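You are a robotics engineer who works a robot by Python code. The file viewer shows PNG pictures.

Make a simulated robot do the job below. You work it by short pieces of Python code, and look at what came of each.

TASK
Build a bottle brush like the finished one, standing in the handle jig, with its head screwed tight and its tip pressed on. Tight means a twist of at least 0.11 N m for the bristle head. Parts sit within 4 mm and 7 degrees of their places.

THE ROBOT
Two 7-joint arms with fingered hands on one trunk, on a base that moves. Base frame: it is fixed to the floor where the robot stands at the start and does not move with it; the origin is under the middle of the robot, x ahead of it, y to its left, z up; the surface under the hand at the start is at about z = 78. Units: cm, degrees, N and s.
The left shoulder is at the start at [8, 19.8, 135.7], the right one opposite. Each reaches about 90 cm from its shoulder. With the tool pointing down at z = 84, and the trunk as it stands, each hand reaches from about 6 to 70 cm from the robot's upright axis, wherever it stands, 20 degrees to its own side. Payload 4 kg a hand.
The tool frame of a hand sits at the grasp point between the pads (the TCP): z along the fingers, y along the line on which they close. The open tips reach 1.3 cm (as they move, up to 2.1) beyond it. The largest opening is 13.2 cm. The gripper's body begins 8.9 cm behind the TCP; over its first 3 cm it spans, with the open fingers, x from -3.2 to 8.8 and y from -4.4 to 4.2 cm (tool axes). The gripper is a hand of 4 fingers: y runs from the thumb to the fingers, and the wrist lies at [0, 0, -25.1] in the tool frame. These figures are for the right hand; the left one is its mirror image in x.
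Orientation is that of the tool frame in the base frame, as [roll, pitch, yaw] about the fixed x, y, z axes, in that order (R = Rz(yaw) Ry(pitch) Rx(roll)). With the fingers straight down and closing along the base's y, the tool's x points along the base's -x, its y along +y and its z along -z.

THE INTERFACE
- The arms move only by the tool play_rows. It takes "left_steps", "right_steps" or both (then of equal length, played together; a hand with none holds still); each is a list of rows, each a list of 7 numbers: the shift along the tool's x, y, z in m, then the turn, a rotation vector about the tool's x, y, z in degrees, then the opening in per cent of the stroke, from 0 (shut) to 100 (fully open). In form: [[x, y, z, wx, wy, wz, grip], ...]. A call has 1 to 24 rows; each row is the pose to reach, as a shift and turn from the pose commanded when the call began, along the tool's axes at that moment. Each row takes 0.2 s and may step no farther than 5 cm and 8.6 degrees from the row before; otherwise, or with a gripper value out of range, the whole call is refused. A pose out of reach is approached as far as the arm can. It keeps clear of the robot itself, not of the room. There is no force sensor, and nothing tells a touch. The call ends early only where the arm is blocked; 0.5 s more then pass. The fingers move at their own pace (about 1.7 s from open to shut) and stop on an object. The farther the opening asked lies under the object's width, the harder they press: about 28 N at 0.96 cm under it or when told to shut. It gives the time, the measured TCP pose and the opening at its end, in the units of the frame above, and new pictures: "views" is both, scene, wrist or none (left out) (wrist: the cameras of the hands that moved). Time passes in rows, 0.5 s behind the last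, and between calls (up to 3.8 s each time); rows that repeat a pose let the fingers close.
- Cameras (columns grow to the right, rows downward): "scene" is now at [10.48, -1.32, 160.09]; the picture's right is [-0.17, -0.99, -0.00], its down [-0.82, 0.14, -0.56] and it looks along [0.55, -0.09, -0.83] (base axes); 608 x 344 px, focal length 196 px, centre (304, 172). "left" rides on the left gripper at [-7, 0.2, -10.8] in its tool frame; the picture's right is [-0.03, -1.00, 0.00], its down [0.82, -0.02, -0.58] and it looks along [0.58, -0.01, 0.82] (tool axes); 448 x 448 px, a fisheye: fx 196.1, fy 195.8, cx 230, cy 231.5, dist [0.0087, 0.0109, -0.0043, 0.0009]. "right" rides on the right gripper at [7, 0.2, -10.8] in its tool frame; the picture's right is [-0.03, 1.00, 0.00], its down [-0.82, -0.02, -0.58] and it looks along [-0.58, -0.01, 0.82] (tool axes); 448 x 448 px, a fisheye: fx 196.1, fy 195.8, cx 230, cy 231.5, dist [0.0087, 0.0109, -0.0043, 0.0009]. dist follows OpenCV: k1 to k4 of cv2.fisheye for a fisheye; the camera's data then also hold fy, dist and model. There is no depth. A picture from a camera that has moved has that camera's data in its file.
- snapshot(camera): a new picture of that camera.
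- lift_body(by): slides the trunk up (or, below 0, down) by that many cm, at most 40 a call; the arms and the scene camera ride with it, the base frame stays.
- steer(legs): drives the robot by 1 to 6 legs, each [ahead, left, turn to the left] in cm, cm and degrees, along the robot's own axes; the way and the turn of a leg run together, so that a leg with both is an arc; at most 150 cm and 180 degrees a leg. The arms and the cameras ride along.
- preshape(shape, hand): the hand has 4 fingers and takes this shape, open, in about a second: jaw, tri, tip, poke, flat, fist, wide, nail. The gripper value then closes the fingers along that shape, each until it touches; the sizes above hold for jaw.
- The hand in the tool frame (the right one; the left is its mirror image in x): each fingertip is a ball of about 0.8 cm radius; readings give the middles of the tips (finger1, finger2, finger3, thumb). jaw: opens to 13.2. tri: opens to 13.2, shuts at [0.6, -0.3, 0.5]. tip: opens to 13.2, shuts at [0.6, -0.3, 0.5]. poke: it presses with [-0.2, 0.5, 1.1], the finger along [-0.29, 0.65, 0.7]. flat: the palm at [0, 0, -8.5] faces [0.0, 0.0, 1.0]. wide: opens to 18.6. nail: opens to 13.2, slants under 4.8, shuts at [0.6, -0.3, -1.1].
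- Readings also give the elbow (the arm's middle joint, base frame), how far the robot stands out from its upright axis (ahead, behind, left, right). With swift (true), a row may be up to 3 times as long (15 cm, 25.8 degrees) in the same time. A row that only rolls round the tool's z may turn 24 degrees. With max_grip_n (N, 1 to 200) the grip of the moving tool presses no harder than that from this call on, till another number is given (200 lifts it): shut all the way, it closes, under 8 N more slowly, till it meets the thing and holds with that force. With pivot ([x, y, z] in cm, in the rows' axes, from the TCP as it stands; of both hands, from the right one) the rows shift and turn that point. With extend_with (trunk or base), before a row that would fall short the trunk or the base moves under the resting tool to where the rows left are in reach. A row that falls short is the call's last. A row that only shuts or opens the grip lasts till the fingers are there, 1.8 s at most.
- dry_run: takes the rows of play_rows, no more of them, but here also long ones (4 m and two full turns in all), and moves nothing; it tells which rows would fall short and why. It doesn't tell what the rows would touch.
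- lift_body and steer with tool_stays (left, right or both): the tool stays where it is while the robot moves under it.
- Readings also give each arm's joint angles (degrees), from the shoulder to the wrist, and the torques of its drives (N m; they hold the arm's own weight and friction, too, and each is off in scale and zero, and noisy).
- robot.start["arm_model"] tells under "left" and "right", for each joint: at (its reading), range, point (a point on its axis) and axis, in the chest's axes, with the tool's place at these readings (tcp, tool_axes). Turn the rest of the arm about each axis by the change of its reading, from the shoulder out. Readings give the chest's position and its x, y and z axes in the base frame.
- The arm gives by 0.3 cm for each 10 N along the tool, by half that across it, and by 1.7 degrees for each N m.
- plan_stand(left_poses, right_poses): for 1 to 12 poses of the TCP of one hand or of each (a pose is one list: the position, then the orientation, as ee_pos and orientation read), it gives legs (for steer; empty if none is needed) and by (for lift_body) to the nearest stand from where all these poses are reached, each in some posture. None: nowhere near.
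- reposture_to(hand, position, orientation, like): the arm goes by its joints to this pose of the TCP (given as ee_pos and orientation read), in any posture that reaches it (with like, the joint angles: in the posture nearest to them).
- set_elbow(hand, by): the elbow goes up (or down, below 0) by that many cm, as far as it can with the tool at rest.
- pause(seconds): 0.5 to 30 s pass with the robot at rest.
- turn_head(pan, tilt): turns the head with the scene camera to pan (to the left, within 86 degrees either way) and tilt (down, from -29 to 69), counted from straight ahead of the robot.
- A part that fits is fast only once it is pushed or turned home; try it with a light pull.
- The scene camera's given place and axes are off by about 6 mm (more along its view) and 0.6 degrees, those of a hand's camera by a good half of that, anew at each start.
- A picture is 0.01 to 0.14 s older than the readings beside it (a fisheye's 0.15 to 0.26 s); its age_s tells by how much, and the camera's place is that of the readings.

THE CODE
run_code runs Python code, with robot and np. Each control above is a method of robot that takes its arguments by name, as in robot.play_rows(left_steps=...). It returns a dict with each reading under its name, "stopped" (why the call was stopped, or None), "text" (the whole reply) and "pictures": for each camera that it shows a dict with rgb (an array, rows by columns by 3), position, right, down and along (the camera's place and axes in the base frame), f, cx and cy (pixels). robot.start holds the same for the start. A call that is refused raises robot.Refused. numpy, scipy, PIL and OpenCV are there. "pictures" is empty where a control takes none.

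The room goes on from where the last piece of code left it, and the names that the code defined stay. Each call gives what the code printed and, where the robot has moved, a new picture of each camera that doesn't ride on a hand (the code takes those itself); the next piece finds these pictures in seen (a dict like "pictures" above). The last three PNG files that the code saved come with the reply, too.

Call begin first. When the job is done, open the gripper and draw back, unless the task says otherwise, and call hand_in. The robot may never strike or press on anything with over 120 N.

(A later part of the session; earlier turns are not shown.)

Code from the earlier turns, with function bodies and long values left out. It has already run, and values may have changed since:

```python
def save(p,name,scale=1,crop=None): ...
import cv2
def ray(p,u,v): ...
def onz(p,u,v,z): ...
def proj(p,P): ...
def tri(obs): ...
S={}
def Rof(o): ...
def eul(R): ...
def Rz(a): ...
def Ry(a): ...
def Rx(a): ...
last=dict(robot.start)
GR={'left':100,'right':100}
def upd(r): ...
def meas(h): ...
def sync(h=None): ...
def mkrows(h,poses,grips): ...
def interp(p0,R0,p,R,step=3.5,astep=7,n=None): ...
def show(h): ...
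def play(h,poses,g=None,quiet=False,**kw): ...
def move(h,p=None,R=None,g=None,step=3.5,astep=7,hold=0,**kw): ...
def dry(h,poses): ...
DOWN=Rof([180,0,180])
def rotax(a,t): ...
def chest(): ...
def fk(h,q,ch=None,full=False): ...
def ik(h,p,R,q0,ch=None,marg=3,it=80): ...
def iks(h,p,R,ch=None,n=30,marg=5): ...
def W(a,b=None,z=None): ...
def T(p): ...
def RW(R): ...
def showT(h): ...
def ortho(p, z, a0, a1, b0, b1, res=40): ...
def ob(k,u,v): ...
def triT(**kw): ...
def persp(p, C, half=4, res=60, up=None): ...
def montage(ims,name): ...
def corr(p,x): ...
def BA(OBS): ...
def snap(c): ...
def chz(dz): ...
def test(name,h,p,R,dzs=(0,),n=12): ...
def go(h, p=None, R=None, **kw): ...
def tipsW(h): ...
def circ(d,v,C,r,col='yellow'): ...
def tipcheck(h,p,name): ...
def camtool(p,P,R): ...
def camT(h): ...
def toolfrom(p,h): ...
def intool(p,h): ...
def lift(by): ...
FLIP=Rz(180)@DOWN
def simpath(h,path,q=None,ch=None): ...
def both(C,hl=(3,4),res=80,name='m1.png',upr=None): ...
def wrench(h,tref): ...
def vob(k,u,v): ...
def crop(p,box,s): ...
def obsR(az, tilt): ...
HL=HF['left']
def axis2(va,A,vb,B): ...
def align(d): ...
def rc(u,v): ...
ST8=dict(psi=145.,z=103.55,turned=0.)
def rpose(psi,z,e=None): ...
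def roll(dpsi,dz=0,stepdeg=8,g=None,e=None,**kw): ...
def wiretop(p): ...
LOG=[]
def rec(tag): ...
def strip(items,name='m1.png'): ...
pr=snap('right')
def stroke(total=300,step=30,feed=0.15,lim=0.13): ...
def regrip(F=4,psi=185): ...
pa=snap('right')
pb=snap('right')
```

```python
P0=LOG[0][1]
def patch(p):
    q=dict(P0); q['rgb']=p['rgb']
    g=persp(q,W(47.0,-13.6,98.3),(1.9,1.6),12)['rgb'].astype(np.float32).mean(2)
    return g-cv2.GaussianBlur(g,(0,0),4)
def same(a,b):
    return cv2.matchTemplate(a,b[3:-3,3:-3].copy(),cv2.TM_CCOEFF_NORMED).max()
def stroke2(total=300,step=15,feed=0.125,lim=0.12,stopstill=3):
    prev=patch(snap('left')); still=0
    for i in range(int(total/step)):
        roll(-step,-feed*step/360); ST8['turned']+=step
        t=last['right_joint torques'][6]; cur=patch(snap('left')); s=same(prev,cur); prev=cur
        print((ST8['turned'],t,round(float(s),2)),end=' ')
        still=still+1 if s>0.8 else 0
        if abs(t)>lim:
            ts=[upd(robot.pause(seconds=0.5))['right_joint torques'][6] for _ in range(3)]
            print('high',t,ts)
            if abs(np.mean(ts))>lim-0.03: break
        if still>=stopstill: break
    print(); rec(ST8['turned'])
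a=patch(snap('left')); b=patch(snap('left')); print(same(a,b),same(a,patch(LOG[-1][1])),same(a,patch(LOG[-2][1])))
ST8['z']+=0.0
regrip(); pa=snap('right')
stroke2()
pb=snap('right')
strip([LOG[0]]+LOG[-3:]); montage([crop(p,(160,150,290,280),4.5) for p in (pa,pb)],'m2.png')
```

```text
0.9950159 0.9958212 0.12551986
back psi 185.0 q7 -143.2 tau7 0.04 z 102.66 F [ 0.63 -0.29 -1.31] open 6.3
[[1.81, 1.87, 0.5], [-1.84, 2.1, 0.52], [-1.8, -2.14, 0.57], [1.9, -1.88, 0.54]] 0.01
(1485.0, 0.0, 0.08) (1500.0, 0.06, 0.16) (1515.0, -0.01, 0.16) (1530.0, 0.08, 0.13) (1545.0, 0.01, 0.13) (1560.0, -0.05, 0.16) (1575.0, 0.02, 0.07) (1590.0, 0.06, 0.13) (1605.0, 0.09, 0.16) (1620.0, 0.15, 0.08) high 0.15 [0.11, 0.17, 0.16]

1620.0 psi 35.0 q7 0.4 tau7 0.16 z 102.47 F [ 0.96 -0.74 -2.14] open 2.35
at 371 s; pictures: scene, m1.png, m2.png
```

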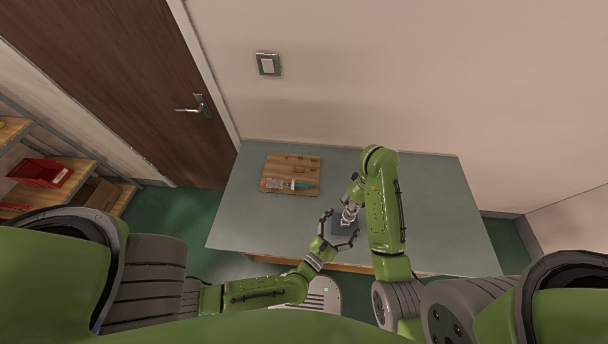

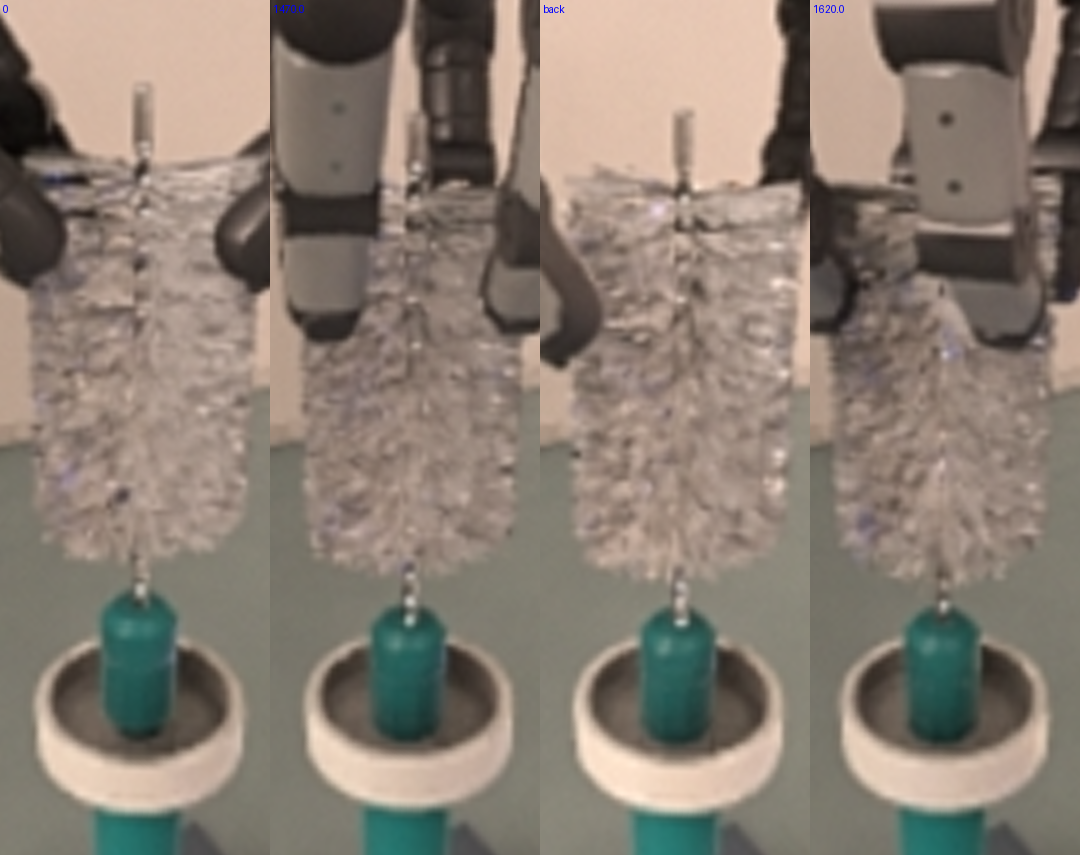

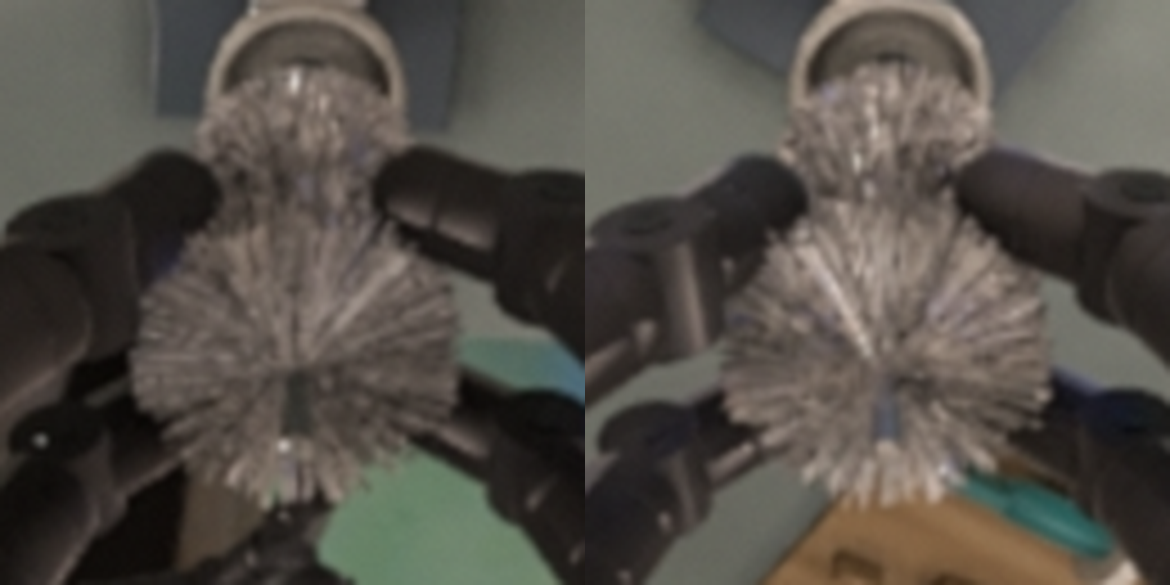

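```python
def tau(n=8):
    ts=[upd(robot.pause(seconds=0.5))['right_joint torques'][6] for _ in range(n)]; return np.mean(ts),np.std(ts)
print('now',tau()); prev=patch(snap('left'))
for i in range(5):
    roll(-5,0); ST8['turned']+=5
    t=tau(); cur=patch(snap('left')); print(ST8['turned'],t,same(prev,cur),last['right_opening']); prev=cur
    if t[0]>0.205: break
pc_=snap('right'); montage([crop(p,(160,150,290,280),4.5) for p in (pb,pc_)],'m2.png')
```

```text
now (np.float64(0.14), np.float64(0.026925824035672518))
1625.0 (np.float64(0.17124999999999999), np.float64(0.016153559979150103)) 0.3934902 2.24
1630.0 (np.float64(0.14), np.float64(0.021213203435596427)) 0.43869886 2.29
1635.0 (np.float64(0.1575), np.float64(0.02277608394786075)) 0.51234907 2.32
1640.0 (np.float64(0.18), np.float64(0.025000000000000005)) 0.42212954 2.25
1645.0 (np.float64(0.20875), np.float64(0.024206145913796353)) 0.34506318 2.25
at 399 s; pictures: scene, m2.png
```

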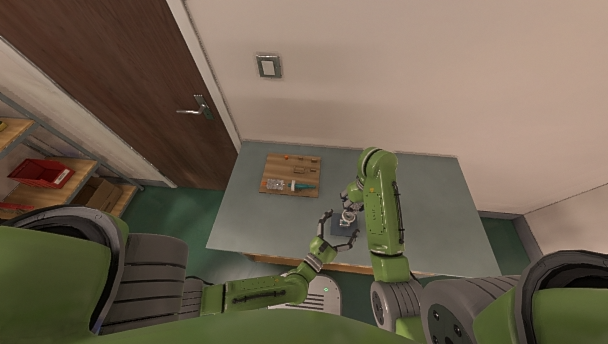

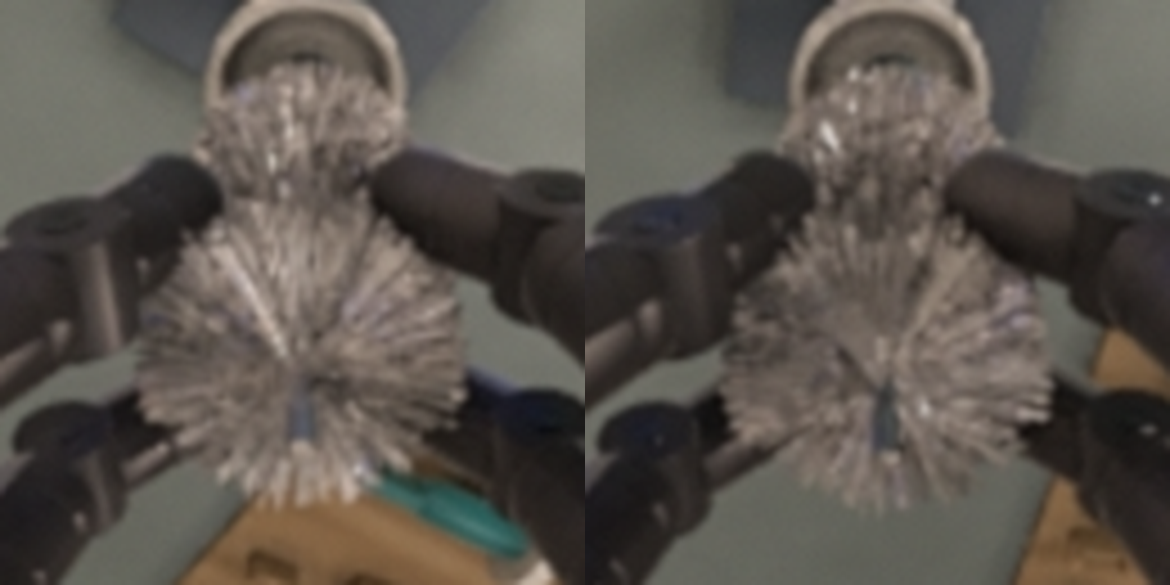

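```python
print('held',tau(12))
move('right',g=48,hold=2,quiet=True); print('open',tau(12)); rec('tight')
ims=[]
for p in (LOG[0][1],LOG[-1][1]):
    q=dict(P0); q['rgb']=p['rgb']; ims.append(persp(q,W(47,-13.6,85),(9,11),36))
montage(ims,'m1.png')
```

```text
held (np.float64(0.20333333333333337), np.float64(0.018408935028645435))
open (np.float64(0.018333333333333337), np.float64(0.02266911751455907))
tight psi 10.0 q7 26.6 tau7 0.01 z 102.45 F [ 0.58 -0.25 -1.58] open 6.32
at 413 s; pictures: scene, m1.png
```

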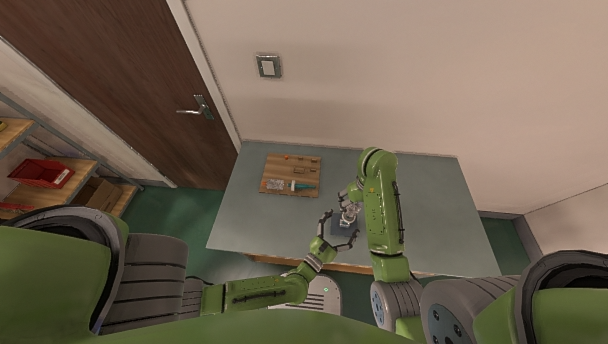

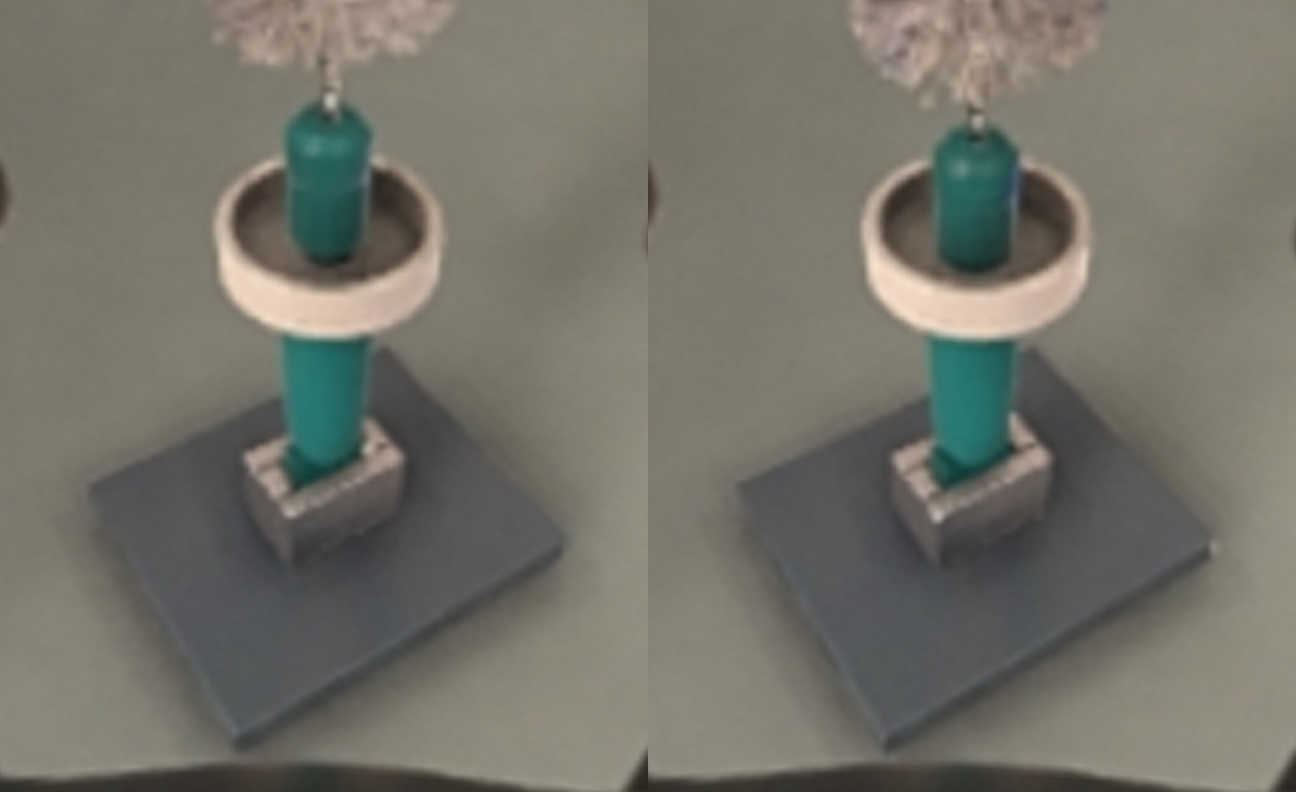

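```python
go('left',(46,2,102),Rz(-20)@HL,step=2.5)
go('left',(55,5,103),Rz(5)@Ry(-65)@DOWN)
go('left',(60,10,103),Rz(10)@Ry(-35)@DOWN)
roll(80,2.6,g=70)
go('right',(47,-25,105.2),Rz(90)@DOWN,step=2,g=100)
go('right',(50,-29,105),obsR(93,25))
go('left',(64,14,103),Rz(20)@Ry(-12)@DOWN)
pr=snap('right'); save(pr,'right.png',2)
```

```text
left t 415.0 pos [ 44.19 -13.22 101.93] ori [121.6  90.   82.4] open 9.03 err [ 0.14  0.17 -0.07] [ 0.  -0.   0.2] q [-58.7, -53.4, 36.1, 87.3, 53.8, 50.0, 17.0]
left t 416.6 pos [ 53.53 -13.52 103.04] ori [180.   64.9 165.5] open 9.03 err [-0.01  0.03  0.04] [ 0.02  0.1  -0.1 ] q [-48.3, -50.5, 62.0, 80.3, 102.4, 68.3, -38.0]
left t 418.0 pos [ 59.95 -10.49 102.87] ori [-179.9   34.9  170.8] open 9.03 err [ 0.04  0.01 -0.13] [-0.06  0.11  0.14] q [-24.9, -41.2, 80.4, 65.5, 133.6, 90.2, -81.7]
Traceback (most recent call last):
  File "code72", line 6, in <module>
    go('right',(47,-25,105.2),Rz(90)@DOWN,step=2,g=100)
    ~~^^^^^^^^^^^^^^^^^^^^^^^^^^^^^^^^^^^^^^^^^^^^^^^^^
  File "code17", line 8, in go
    raise RuntimeError(r['text'])
RuntimeError: right hand would fall short: row 1 (row 1: the arm would meet the robot's body; short by 3.1 cm and 0.0 degrees; another posture of the arm reaches the last pose; with extend_with the robot looks for a place from which the rows are in reach)
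right fingertips at the last pose, as now bent (base frame): [[30.3, -39.1, 104.6], [31.5, -35.7, 104.5], [41.7, -39.3, 104.7], [40.5, -42.8, 104.7]]
at 420 s; pictures: scene
```

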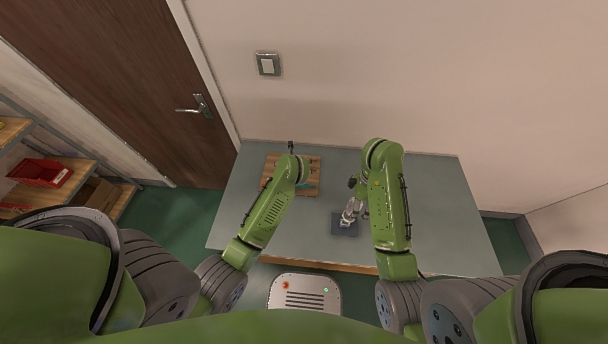

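```python
print(ST8); roll(55,0.3,g=100)
go('right',(54,-18.6,105.5),Rz(145)@DOWN,step=2)
go('right',(56,-23,105.5),obsR(130,8))
go('right',(52,-31,105),obsR(100,30))
go('left',(64,14,103),Rz(20)@Ry(-12)@DOWN)
pr=snap('right'); save(pr,'right.png',2)
```

```text
{'psi': 90.0, 'z': 105.11624999999995, 'turned': 1645.0}
right t 423.8 pos [ 44.76 -35.65 105.62] ori [180.    0.4 -54.8] open 13.14 err [ 0.   -0.17  0.12] [ 0.33  0.23 -0.4 ] q [0.9, -27.6, 89.7, 52.1, 116.8, 152.0, -119.0]
right t 424.9 pos [ 45.08 -40.29 105.58] ori [-179.8    8.3  -69.5] open 13.14 err [-0.1   0.01  0.08] [ 0.35 -0.08 -0.13] q [10.4, -13.8, 86.6, 37.9, 116.7, 158.7, -117.1]
right t 427.1 pos [ 38.65 -46.48 104.87] ori [179.9  30.  -99.5] open 13.14 err [-0.1   0.03 -0.13] [ 0.01  0.09 -0.05] q [33.4, -7.6, 89.2, 17.5, 129.1, 165.0, -110.6]
left t 428.4 pos [ 65.09  -8.25 102.92] ori [-179.8   11.9 -179.4] open 9.03 err [ 0.07 -0.2  -0.08] [-0.2   0.1  -0.04] q [-11.9, -12.0, 83.3, 35.8, 133.5, 119.1, -99.6]
at 428 s; pictures: scene, right.png
```

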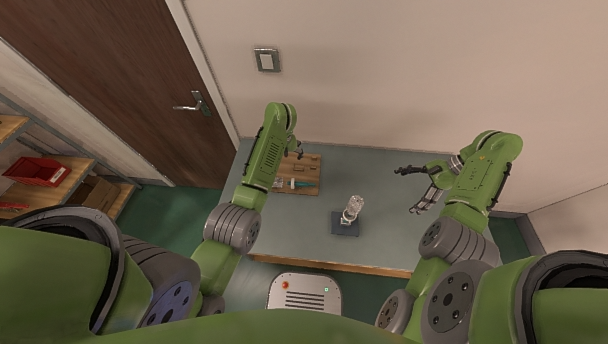

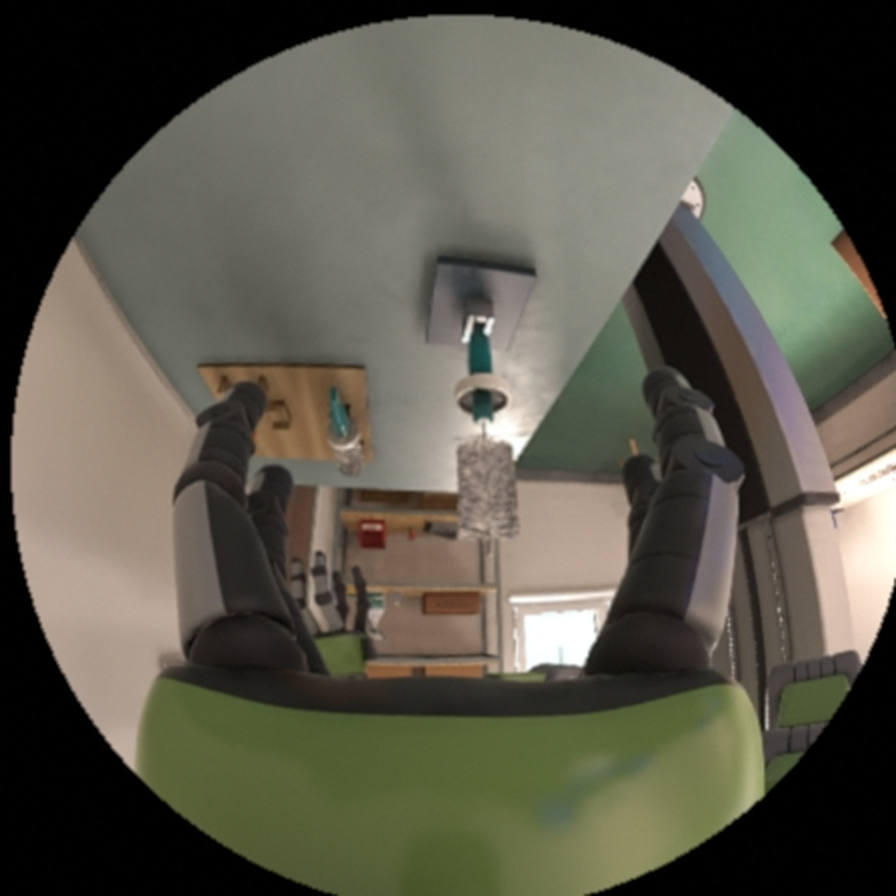

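```python
RP=Ry(-14)@FLIP
go('left',(66,16,103),Rz(100)@DOWN)
go('left',(74,17,106),RP)
r=upd(robot.preshape(shape='tip',hand='left')); GR['left']=100; print(r['left_fingertips'],r['left_opening'])
lift(-18)
go('left',(79,17.2,86),RP,g=30,hold=6); print(last['left_fingertips'])
S['t1']=snap('left'); save(S['t1'],'left.png',2.5)
dry('left',[(W(81.3,17.2,80.4),RW(RP))])
```

```text
left t 431.3 pos [ 67.72  -6.95 102.9 ] ori [179.7   0.1 -99. ] open 9.03 err [ 0.15 -0.12 -0.1 ] [0.15 0.28 0.4 ] q [-6.0, 9.9, 63.7, 33.4, 128.4, 136.7, -35.3]
left t 434.2 pos [ 75.42  -8.59 106.03] ori [-180.   -14.   -19.3] open 9.03 err [-0.03 -0.04  0.03] [ 0.  -0.   0.1] q [-4.7, 21.7, 41.4, 52.5, 133.8, 127.0, 49.4]
[[-1.83, 7.37, 0.47], [1.71, 7.42, 0.53], [1.8, -7.4, 0.47], [-1.89, -7.45, 0.49]] 12.83
chest [  8.22   1.45 123.11]
left T pos [74.01 16.99 88.07] T ori [180.  -14.2  -0.2]
right T pos [ 51.89 -30.99  86.98] T ori [179.8  30.  -80.1]
left t 440.6 pos [ 80.17 -10.02  85.89] ori [180.  -14.1 -19.6] open 4.08 err [-0.06 -0.   -0.11] [-0.03 -0.09 -0.2 ] q [-4.1, 36.0, 27.6, 43.2, 141.8, 113.3, 56.7]
[[-1.76, 2.61, 0.56], [1.84, 2.69, 0.54], [1.85, -2.53, 0.5], [-1.95, -2.9, 0.48]]
every row is in reach
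left fingertips at the last pose, as now bent (base frame): [[79.9, -12.7, 79.4], [83.2, -13.9, 80.3], [84.9, -8.9, 80.2], [81.6, -7.5, 79.4]]
at 441 s; pictures: scene, left.png
```

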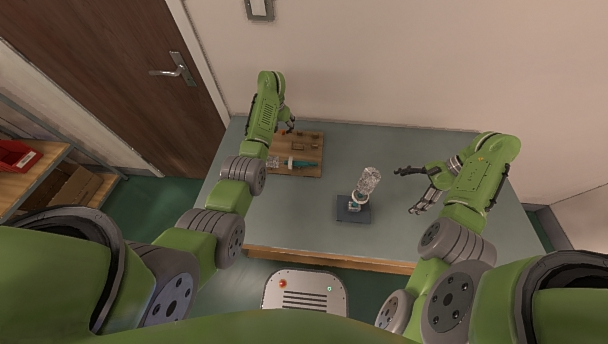

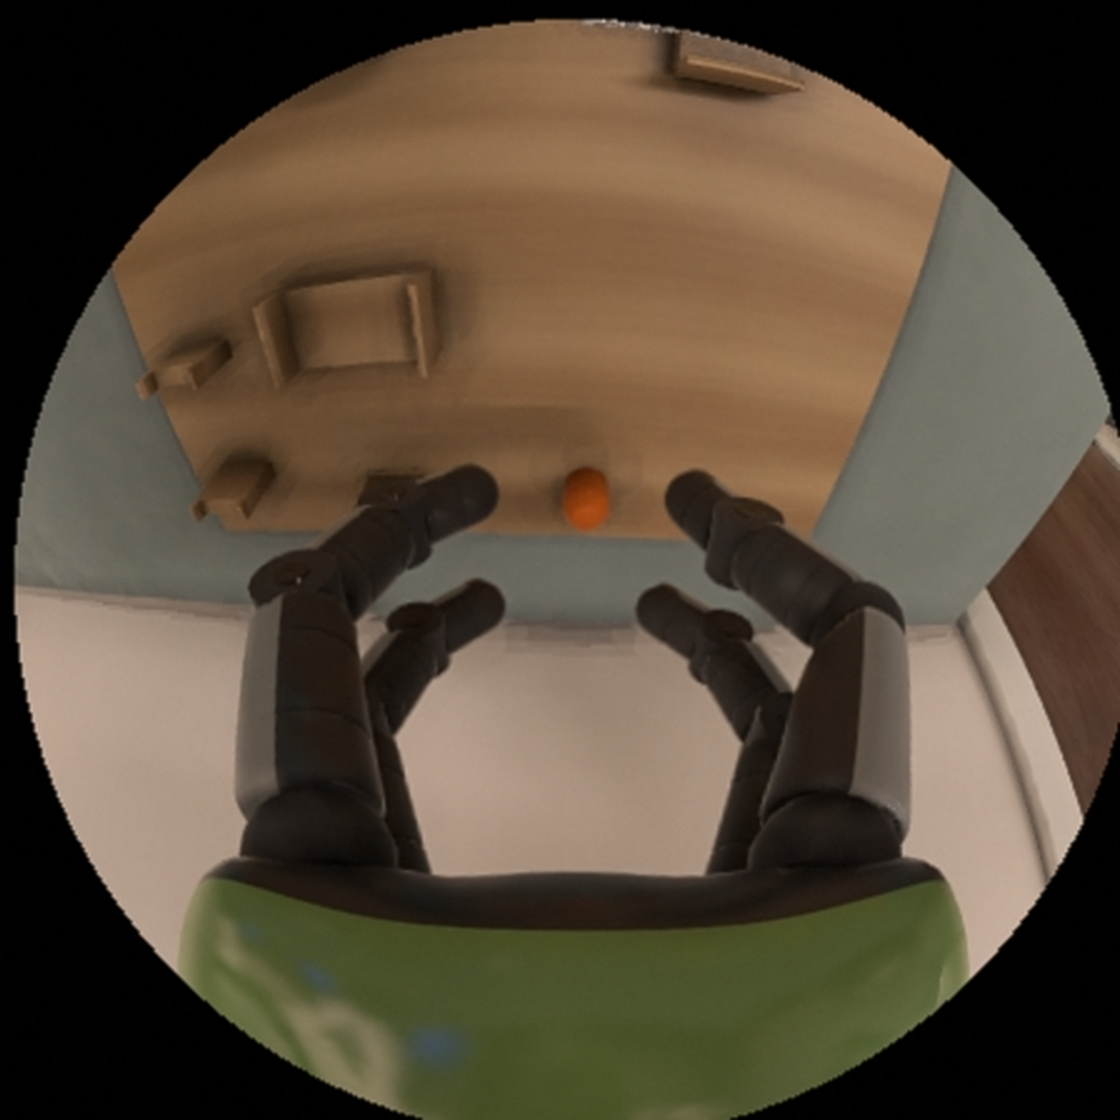

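```python
RP=Ry(-19)@FLIP; PIN=np.array([-1.85,0,0.5])
def pinch_to(p,R=None,**kw):
    R=RP if R is None else R
    return go('left',np.array(p)-R@PIN,R,**kw)
pinch_to((81.85,17.25,82.8),step=1.5)
S['t2']=snap('left'); save(S['t2'],'left.png',5,(130,130,330,300))
P,R=toolfrom(S['t2'],'left'); print(T(P+R@PIN),last['left_fingertips'])
montage([ortho(S['t1'],78.75,78,86,13,21,70),ortho(S['t2'],78.75,78,86,13,21,70)],'m1.png')
```

```text
left t 442.6 pos [ 84.47 -11.52  83.89] ori [179.8 -18.7 -19. ] open 3.88 err [ 0.04 -0.08  0.01] [-0.08  0.35  0.34] q [-3.8, 46.0, 15.8, 37.3, 149.7, 96.2, 65.1]
[81.7  17.2  82.82] [[-1.8, 2.79, 0.5], [1.79, 2.7, 0.57], [1.73, -2.72, 0.47], [-1.92, -2.8, 0.57]]
at 443 s; pictures: scene, left.png, m1.png
```

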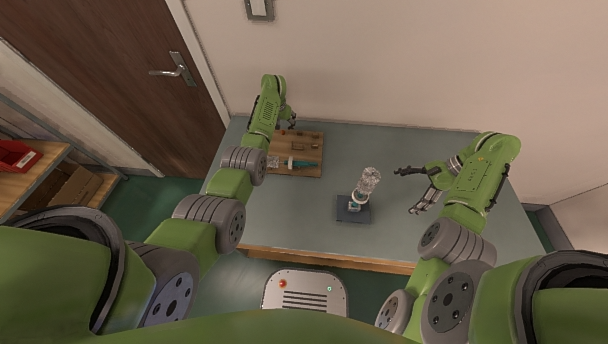

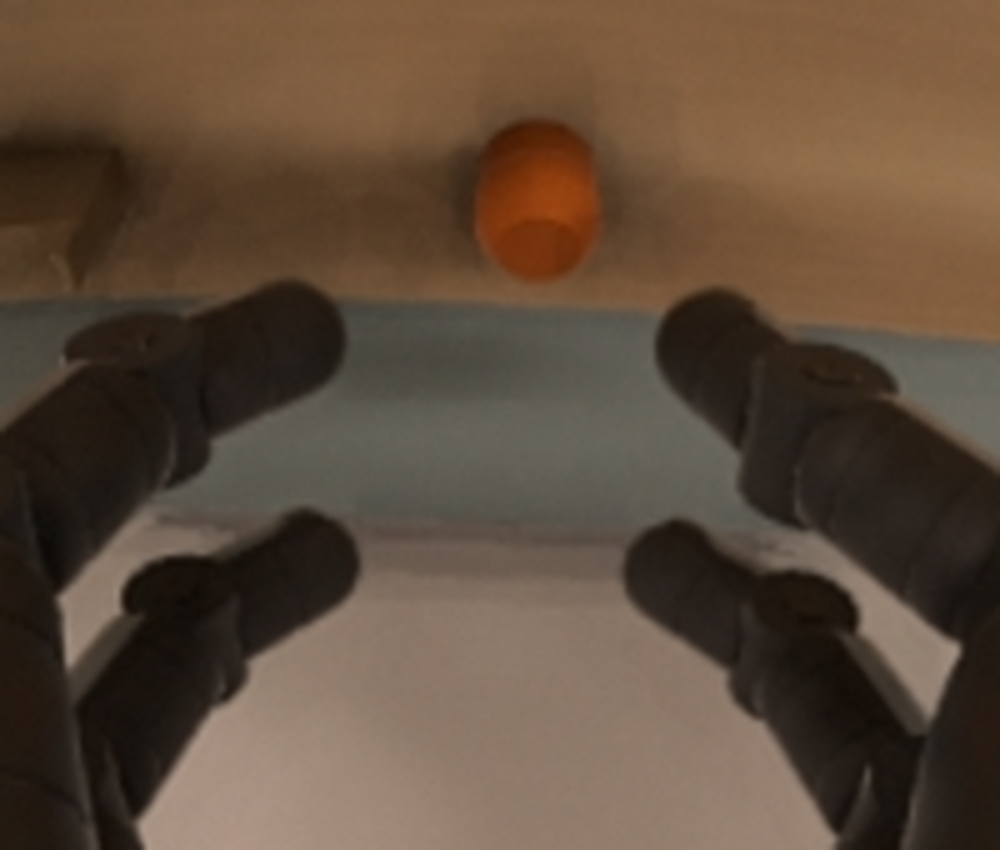

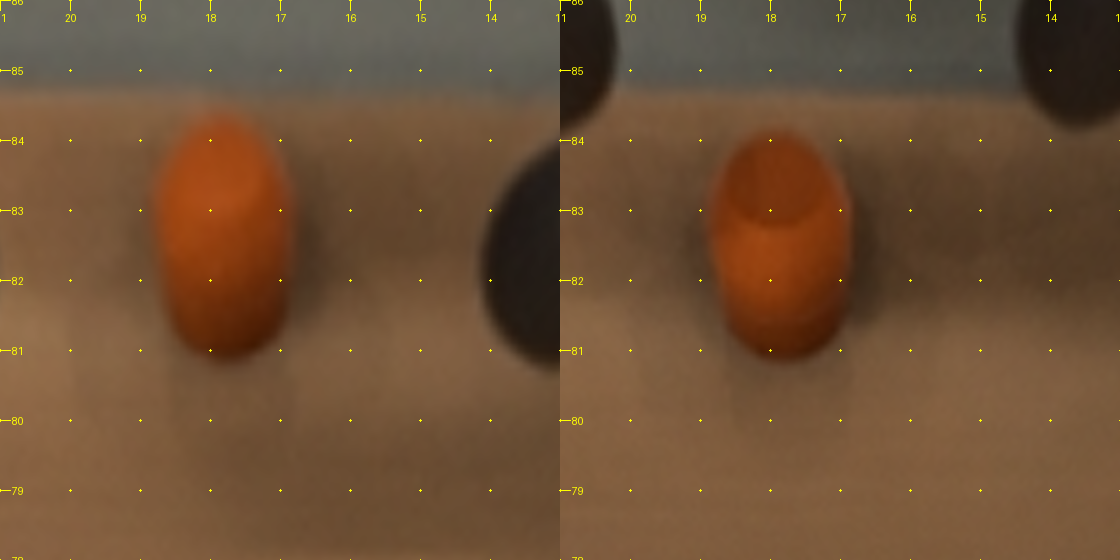

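```python
pinch_to((81.9,17.77,81.2),step=0.8,g=26); tref=np.array(last['left_joint torques'])
for z in [80.5,80.1,79.85]:
    pinch_to((81.9,17.77,z),step=0.4,quiet=True); print(z,wrench('left',tref))
S['t3']=snap('left'); save(S['t3'],'left.png',6,(150,140,310,280))
P,R=toolfrom(S['t3'],'left'); print(T(P+R@PIN),last['left_fingertips'])
ortho(S['t3'],78.75,78,86,13,22,70).save('m1.png')
```

```text
left t 443.7 pos [ 84.66 -10.93  82.19] ori [179.8 -18.6 -19. ] open 3.35 err [ 0.01  0.04 -0.09] [-0.05  0.44  0.34] q [-3.3, 46.8, 13.5, 36.2, 151.3, 92.8, 66.0]
80.5 [-0.73 -0.42  0.24]
80.1 [-0.04 -0.45  0.31]
79.85 [ 0.47 -0.69 -1.4 ]
[81.72 17.68 79.8 ] [[-1.76, 2.52, 0.56], [1.8, 2.55, 0.51], [1.77, -2.5, 0.55], [-1.98, -2.49, 0.48]]
at 446 s; pictures: scene, left.png, m1.png
```

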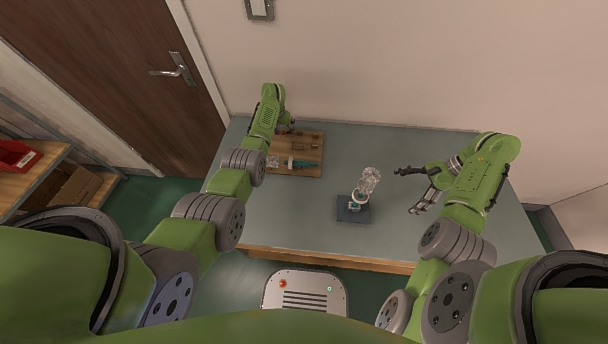

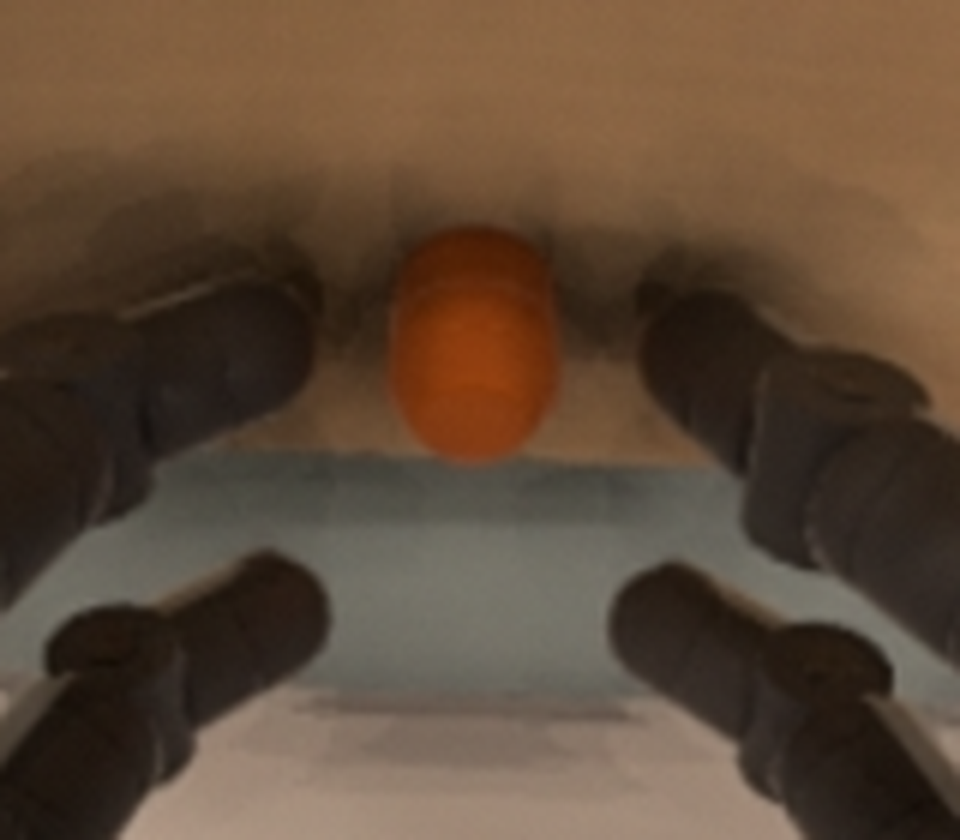

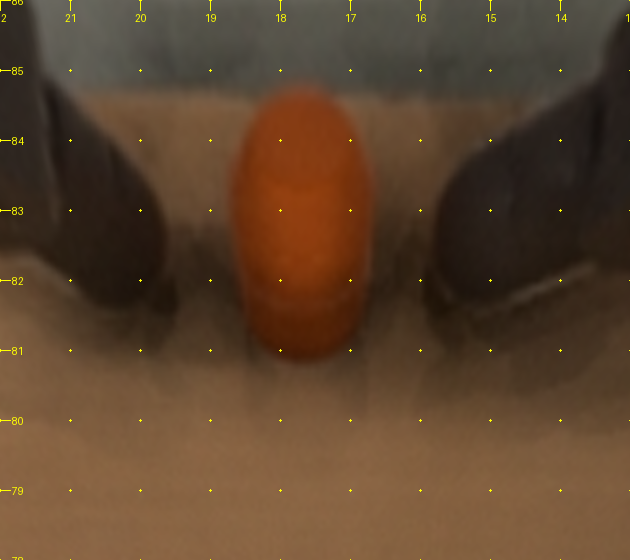

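```python
pinch_to((81.9,17.75,79.92),quiet=True)
move('left',g=0,hold=3,max_grip_n=7); print(last['left_fingertips'],wrench('left',tref))
S['t4']=snap('left')
pinch_to((81.9,17.75,82.5),step=0.6); print(last['left_fingertips'])
S['t5']=snap('left')
montage([crop(S[k],(175,155,285,275),5.5) for k in ['t4','t5']],'m1.png')
```

```text
left t 447.5 pos [ 84.59 -10.86  80.95] ori [179.9 -18.6 -19. ] open 0.99 err [-0.05  0.13 -0.05] [0.04 0.41 0.37] q [-3.3, 47.4, 11.7, 35.3, 152.2, 90.3, 67.1]
[[-1.81, 1.72, 0.48], [1.78, 0.89, 0.45], [1.83, -0.92, 0.48], [-1.79, -1.55, 0.64]] [ 0.42 -1.45 -2.73]
left t 448.9 pos [ 84.67 -10.94  83.37] ori [179.8 -18.7 -19. ] open 0.9 err [ 0.03  0.05 -0.21] [-0.08  0.35  0.34] q [-3.2, 46.1, 15.1, 37.2, 150.3, 95.3, 64.9]
[[-1.89, 1.61, 0.49], [1.75, 0.59, 0.46], [1.81, -0.78, 0.37], [-1.82, -1.4, 0.47]]
at 449 s; pictures: scene, m1.png
```

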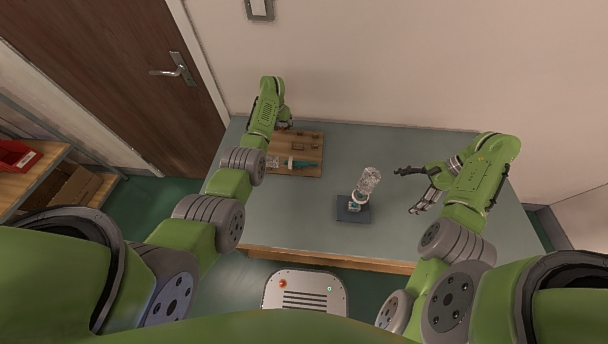

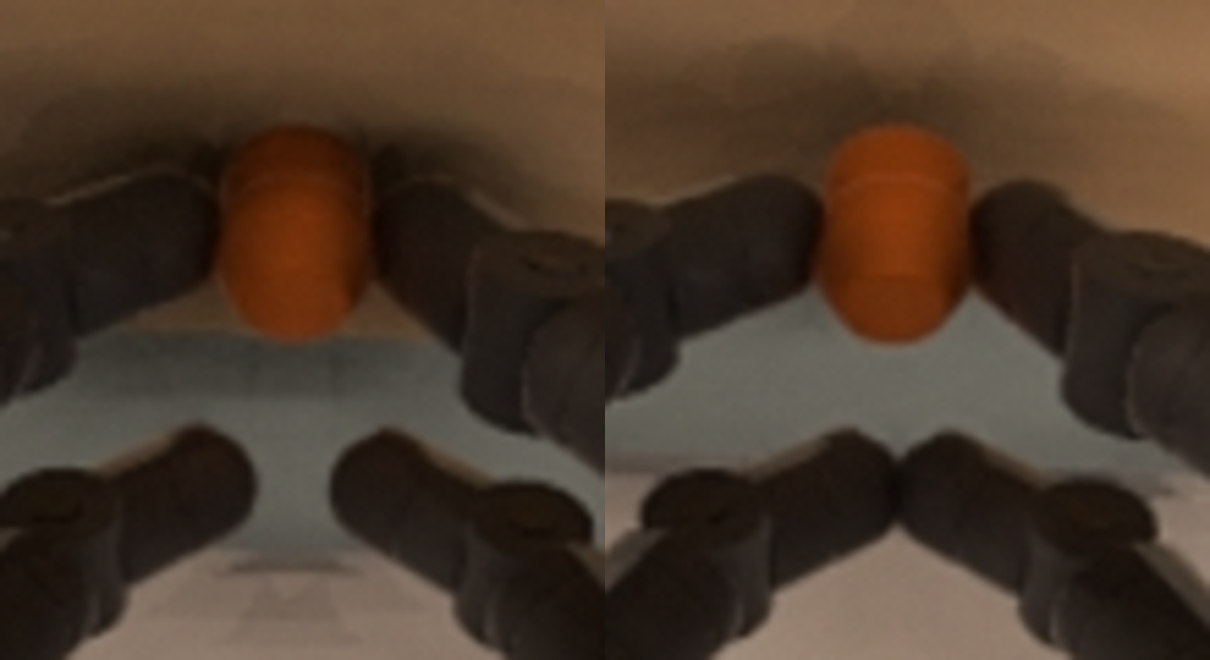

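```python
pinch_to((78,17,89.5),step=1.8)
lift(18.5)
go('right',(48.5,-28,102),obsR(95,40))
go('right',(47.3,-22,101.5),obsR(93,42))
RQ=Rz(-45)@RP
pinch_to((62,5,109.5),Rz(-25)@RP)
pinch_to((47,-13.6,109.5),RQ,step=2.5)
WT=W(47.0,-13.6,105)
pl,pr,v1,v2=both(WT+[0,0,2],(3.3,4.5),90); print(last['left_fingertips'])
```

```text
left t 450.4 pos [ 80.68 -10.37  90.45] ori [179.8 -18.8 -19.1] open 0.98 err [-0.03  0.03 -0.13] [-0.11  0.25  0.24] q [-4.2, 33.4, 32.1, 48.5, 139.6, 116.9, 55.2]
chest [  8.37   1.34 141.22]
left T pos [ 79.63  17.08 108.91] T ori [179.9 -18.7   0.4]
right T pos [ 52.06 -31.04 105.37] T ori [179.8  30.  -80.1]
right t 454.0 pos [ 36.25 -42.42 101.82] ori [-179.4   40.3 -104.6] open 13.14 err [-0.2   0.1  -0.18] [ 0.18 -0.52 -0.59] q [37.7, -18.8, 88.4, 23.8, 138.0, 164.9, -108.2]
right t 455.0 pos [ 37.32 -36.41 101.57] ori [-179.8   42.1 -106.2] open 13.14 err [0.01 0.05 0.07] [ 0.05 -0.17  0.07] q [32.6, -30.8, 86.2, 41.4, 143.8, 164.2, -98.2]
left t 456.7 pos [ 61.2  -16.87 110.71] ori [-179.9  -19.1  -44.3] open 0.92 err [-0.07  0.12  0.13] [-0.   -0.14  0.13] q [-18.5, -2.1, 60.4, 69.4, 128.7, 139.2, 31.3]
left t 459.2 pos [ 40.45 -29.76 110.77] ori [-179.7  -19.   -64.4] open 0.92 err [-0.05  0.11  0.19] [ 0.12 -0.26  0.1 ] q [-49.1, -6.6, 61.6, 74.3, 122.3, 142.8, 37.2]
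[[-1.76, 1.56, 0.48], [1.8, 0.74, 0.33], [1.75, -0.62, 0.38], [-1.82, -1.4, 0.47]]
at 459 s; pictures: scene, m1.png
```

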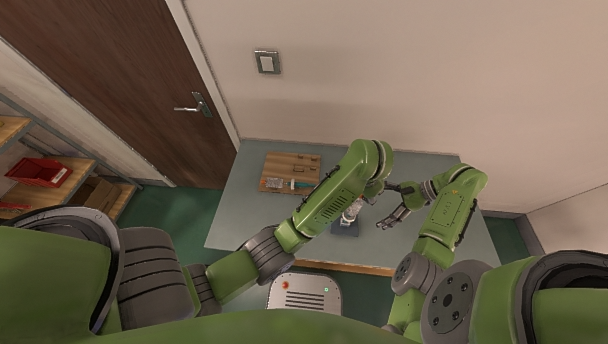

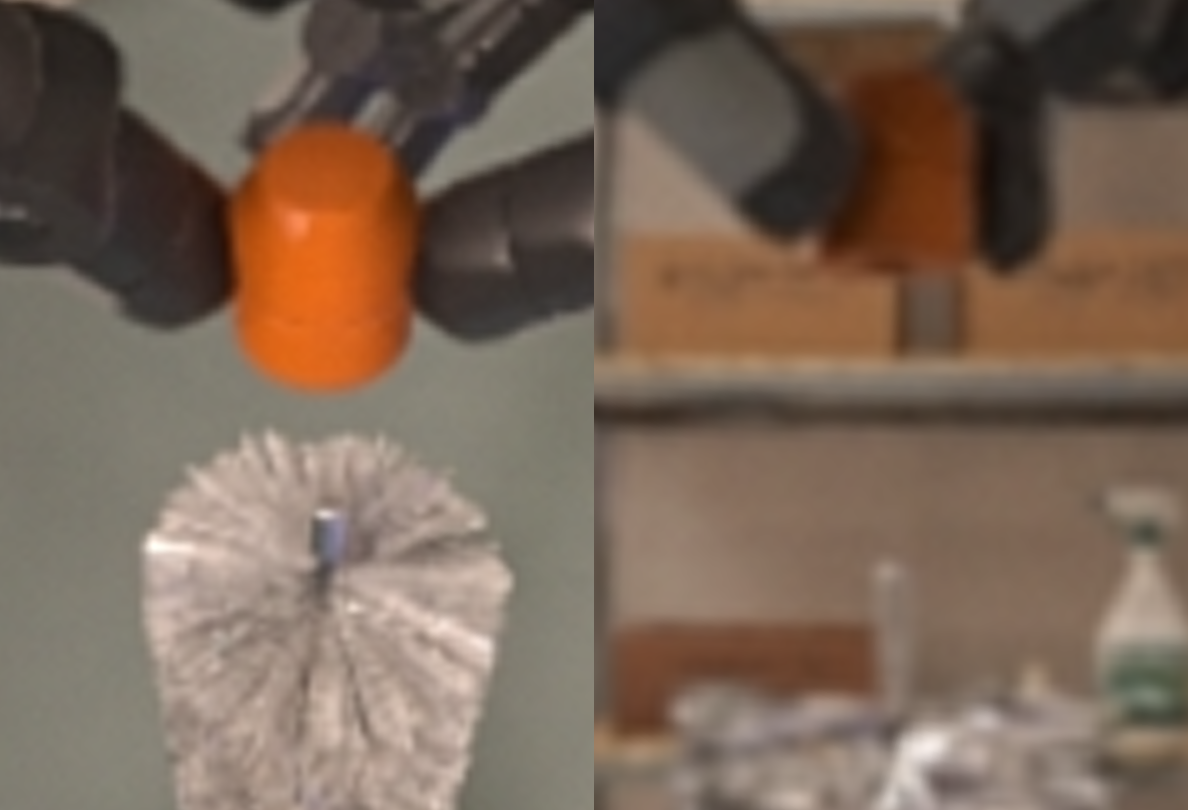

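```python
pinch_to((46.98,-13.64,106.65),RQ,step=0.8)
pl,pr,v1,v2=both(WT+[0,0,0.3],(2.5,3),120)
```

```text
left t 460.5 pos [ 40.2  -29.81 107.77] ori [-179.8  -19.   -64.3] open 0.92 err [-0.27  0.09  0.04] [ 0.08 -0.17  0.17] q [-49.2, -6.6, 55.8, 77.3, 126.6, 137.1, 41.6]
at 460 s; pictures: scene, m1.png
```

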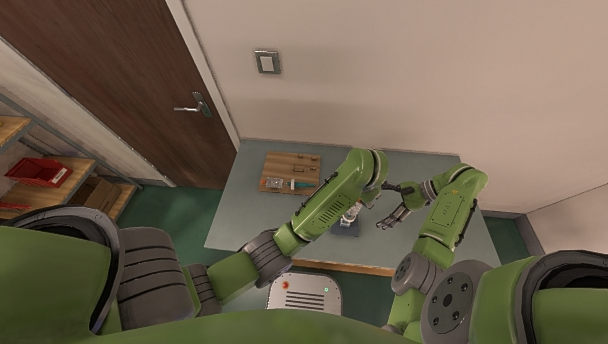

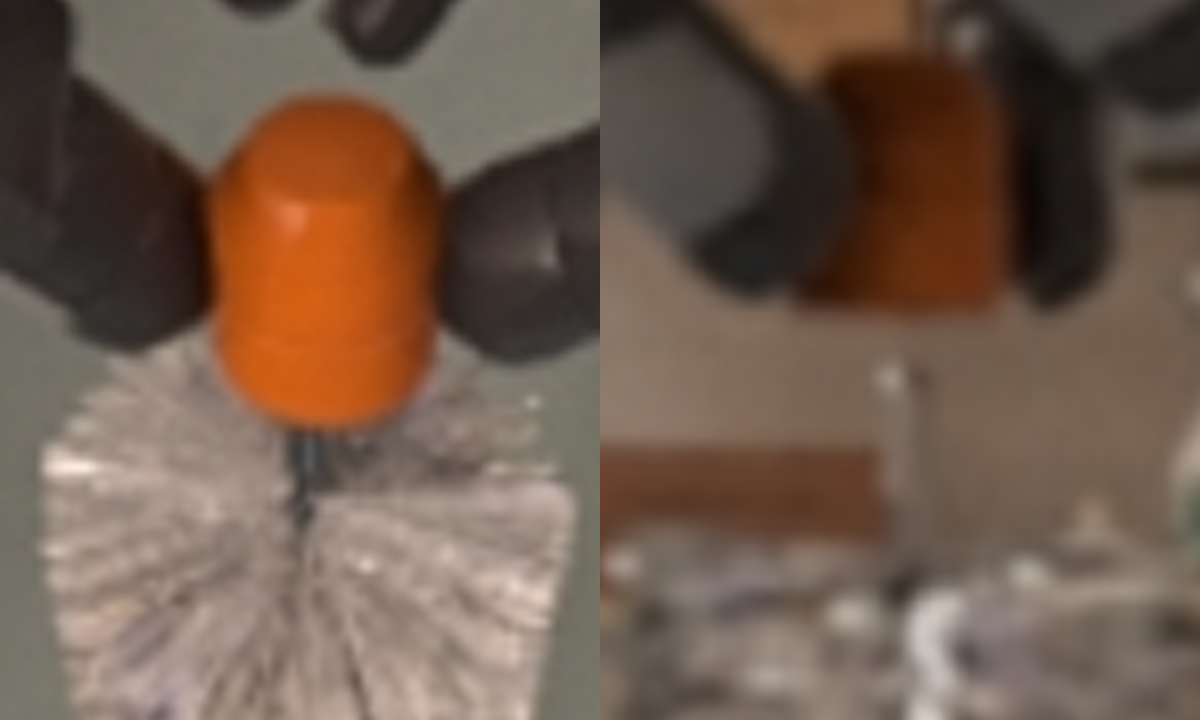

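```python
TP=np.array([46.97,-13.45,106.5])
pinch_to(TP,RQ)
pl,pr,v1,v2=both(WT+[0,0,0.3],(2.5,3),120)
```

```text
left t 461.2 pos [ 40.34 -29.62 107.68] ori [-179.8  -19.   -64.3] open 0.92 err [-0.18  0.1   0.1 ] [ 0.08 -0.17  0.17] q [-49.0, -6.9, 55.5, 77.7, 126.9, 136.8, 41.7]
at 461 s; pictures: scene, m1.png
```

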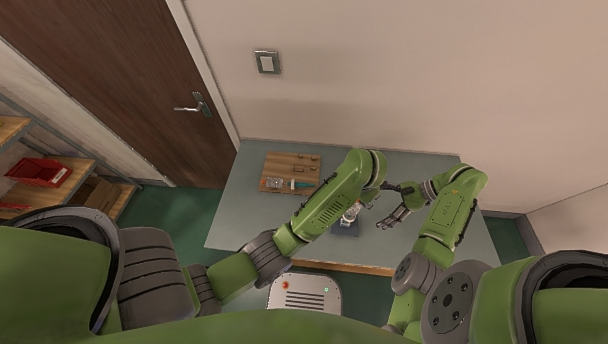

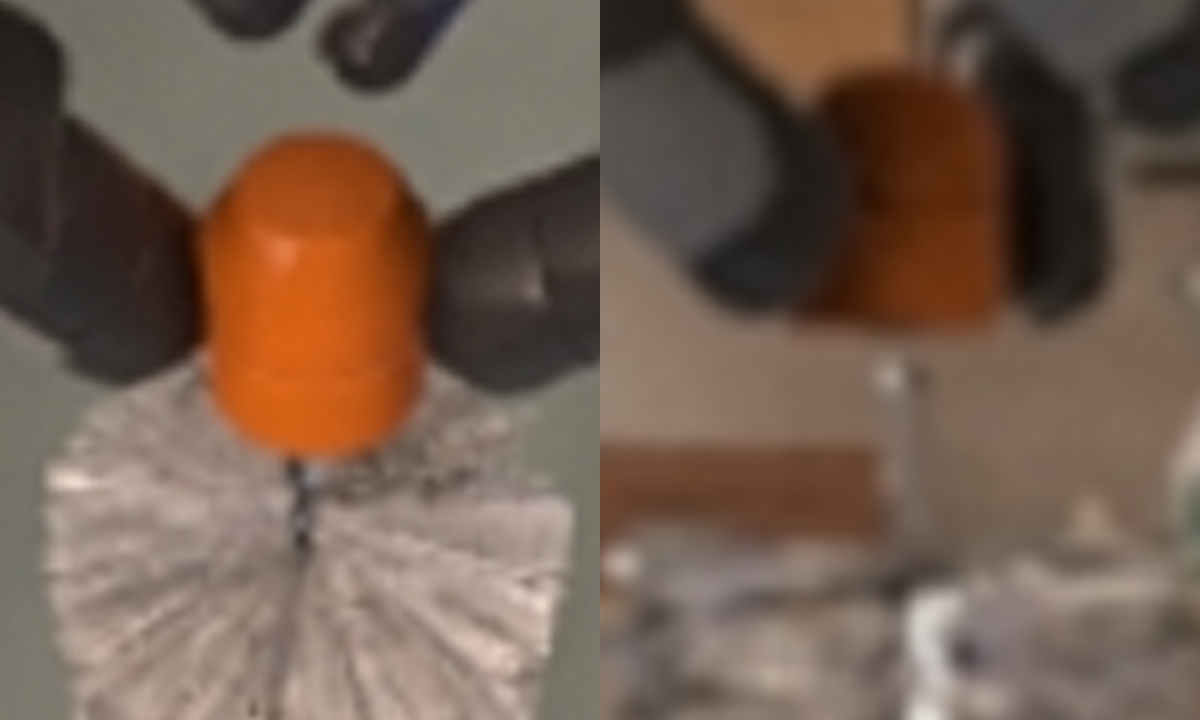

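```python
TP=np.array([46.98,-13.38,106.4]); pinch_to(TP,RQ,quiet=True)
tref=np.mean([upd(robot.pause(seconds=0.5))['left_joint torques'] for _ in range(2)],0)
for dz in np.arange(0.2,1.3,0.2):
    pinch_to(TP-[0,0,dz],RQ,quiet=True); Fz=wrench('left',tref); print(round(dz,2),T(meas('left')[0]),Fz)
    if Fz[2]<-3 : break
pl,pr,v1,v2=both(WT+[0,0,0.3],(2.5,3),120)
```

```text
0.2 [ 47.94 -14.63 107.23] [ 0.12 -0.8  -0.01]
0.4 [ 47.84 -14.68 107.28] [ 1.32 -1.86 -2.55]
0.6 [ 48.07 -14.51 106.9 ] [ 0.65 -0.53 -2.95]
0.8 [ 47.94 -14.51 106.85] [-0.78  0.59 -4.17]
at 465 s; pictures: scene, m1.png
```

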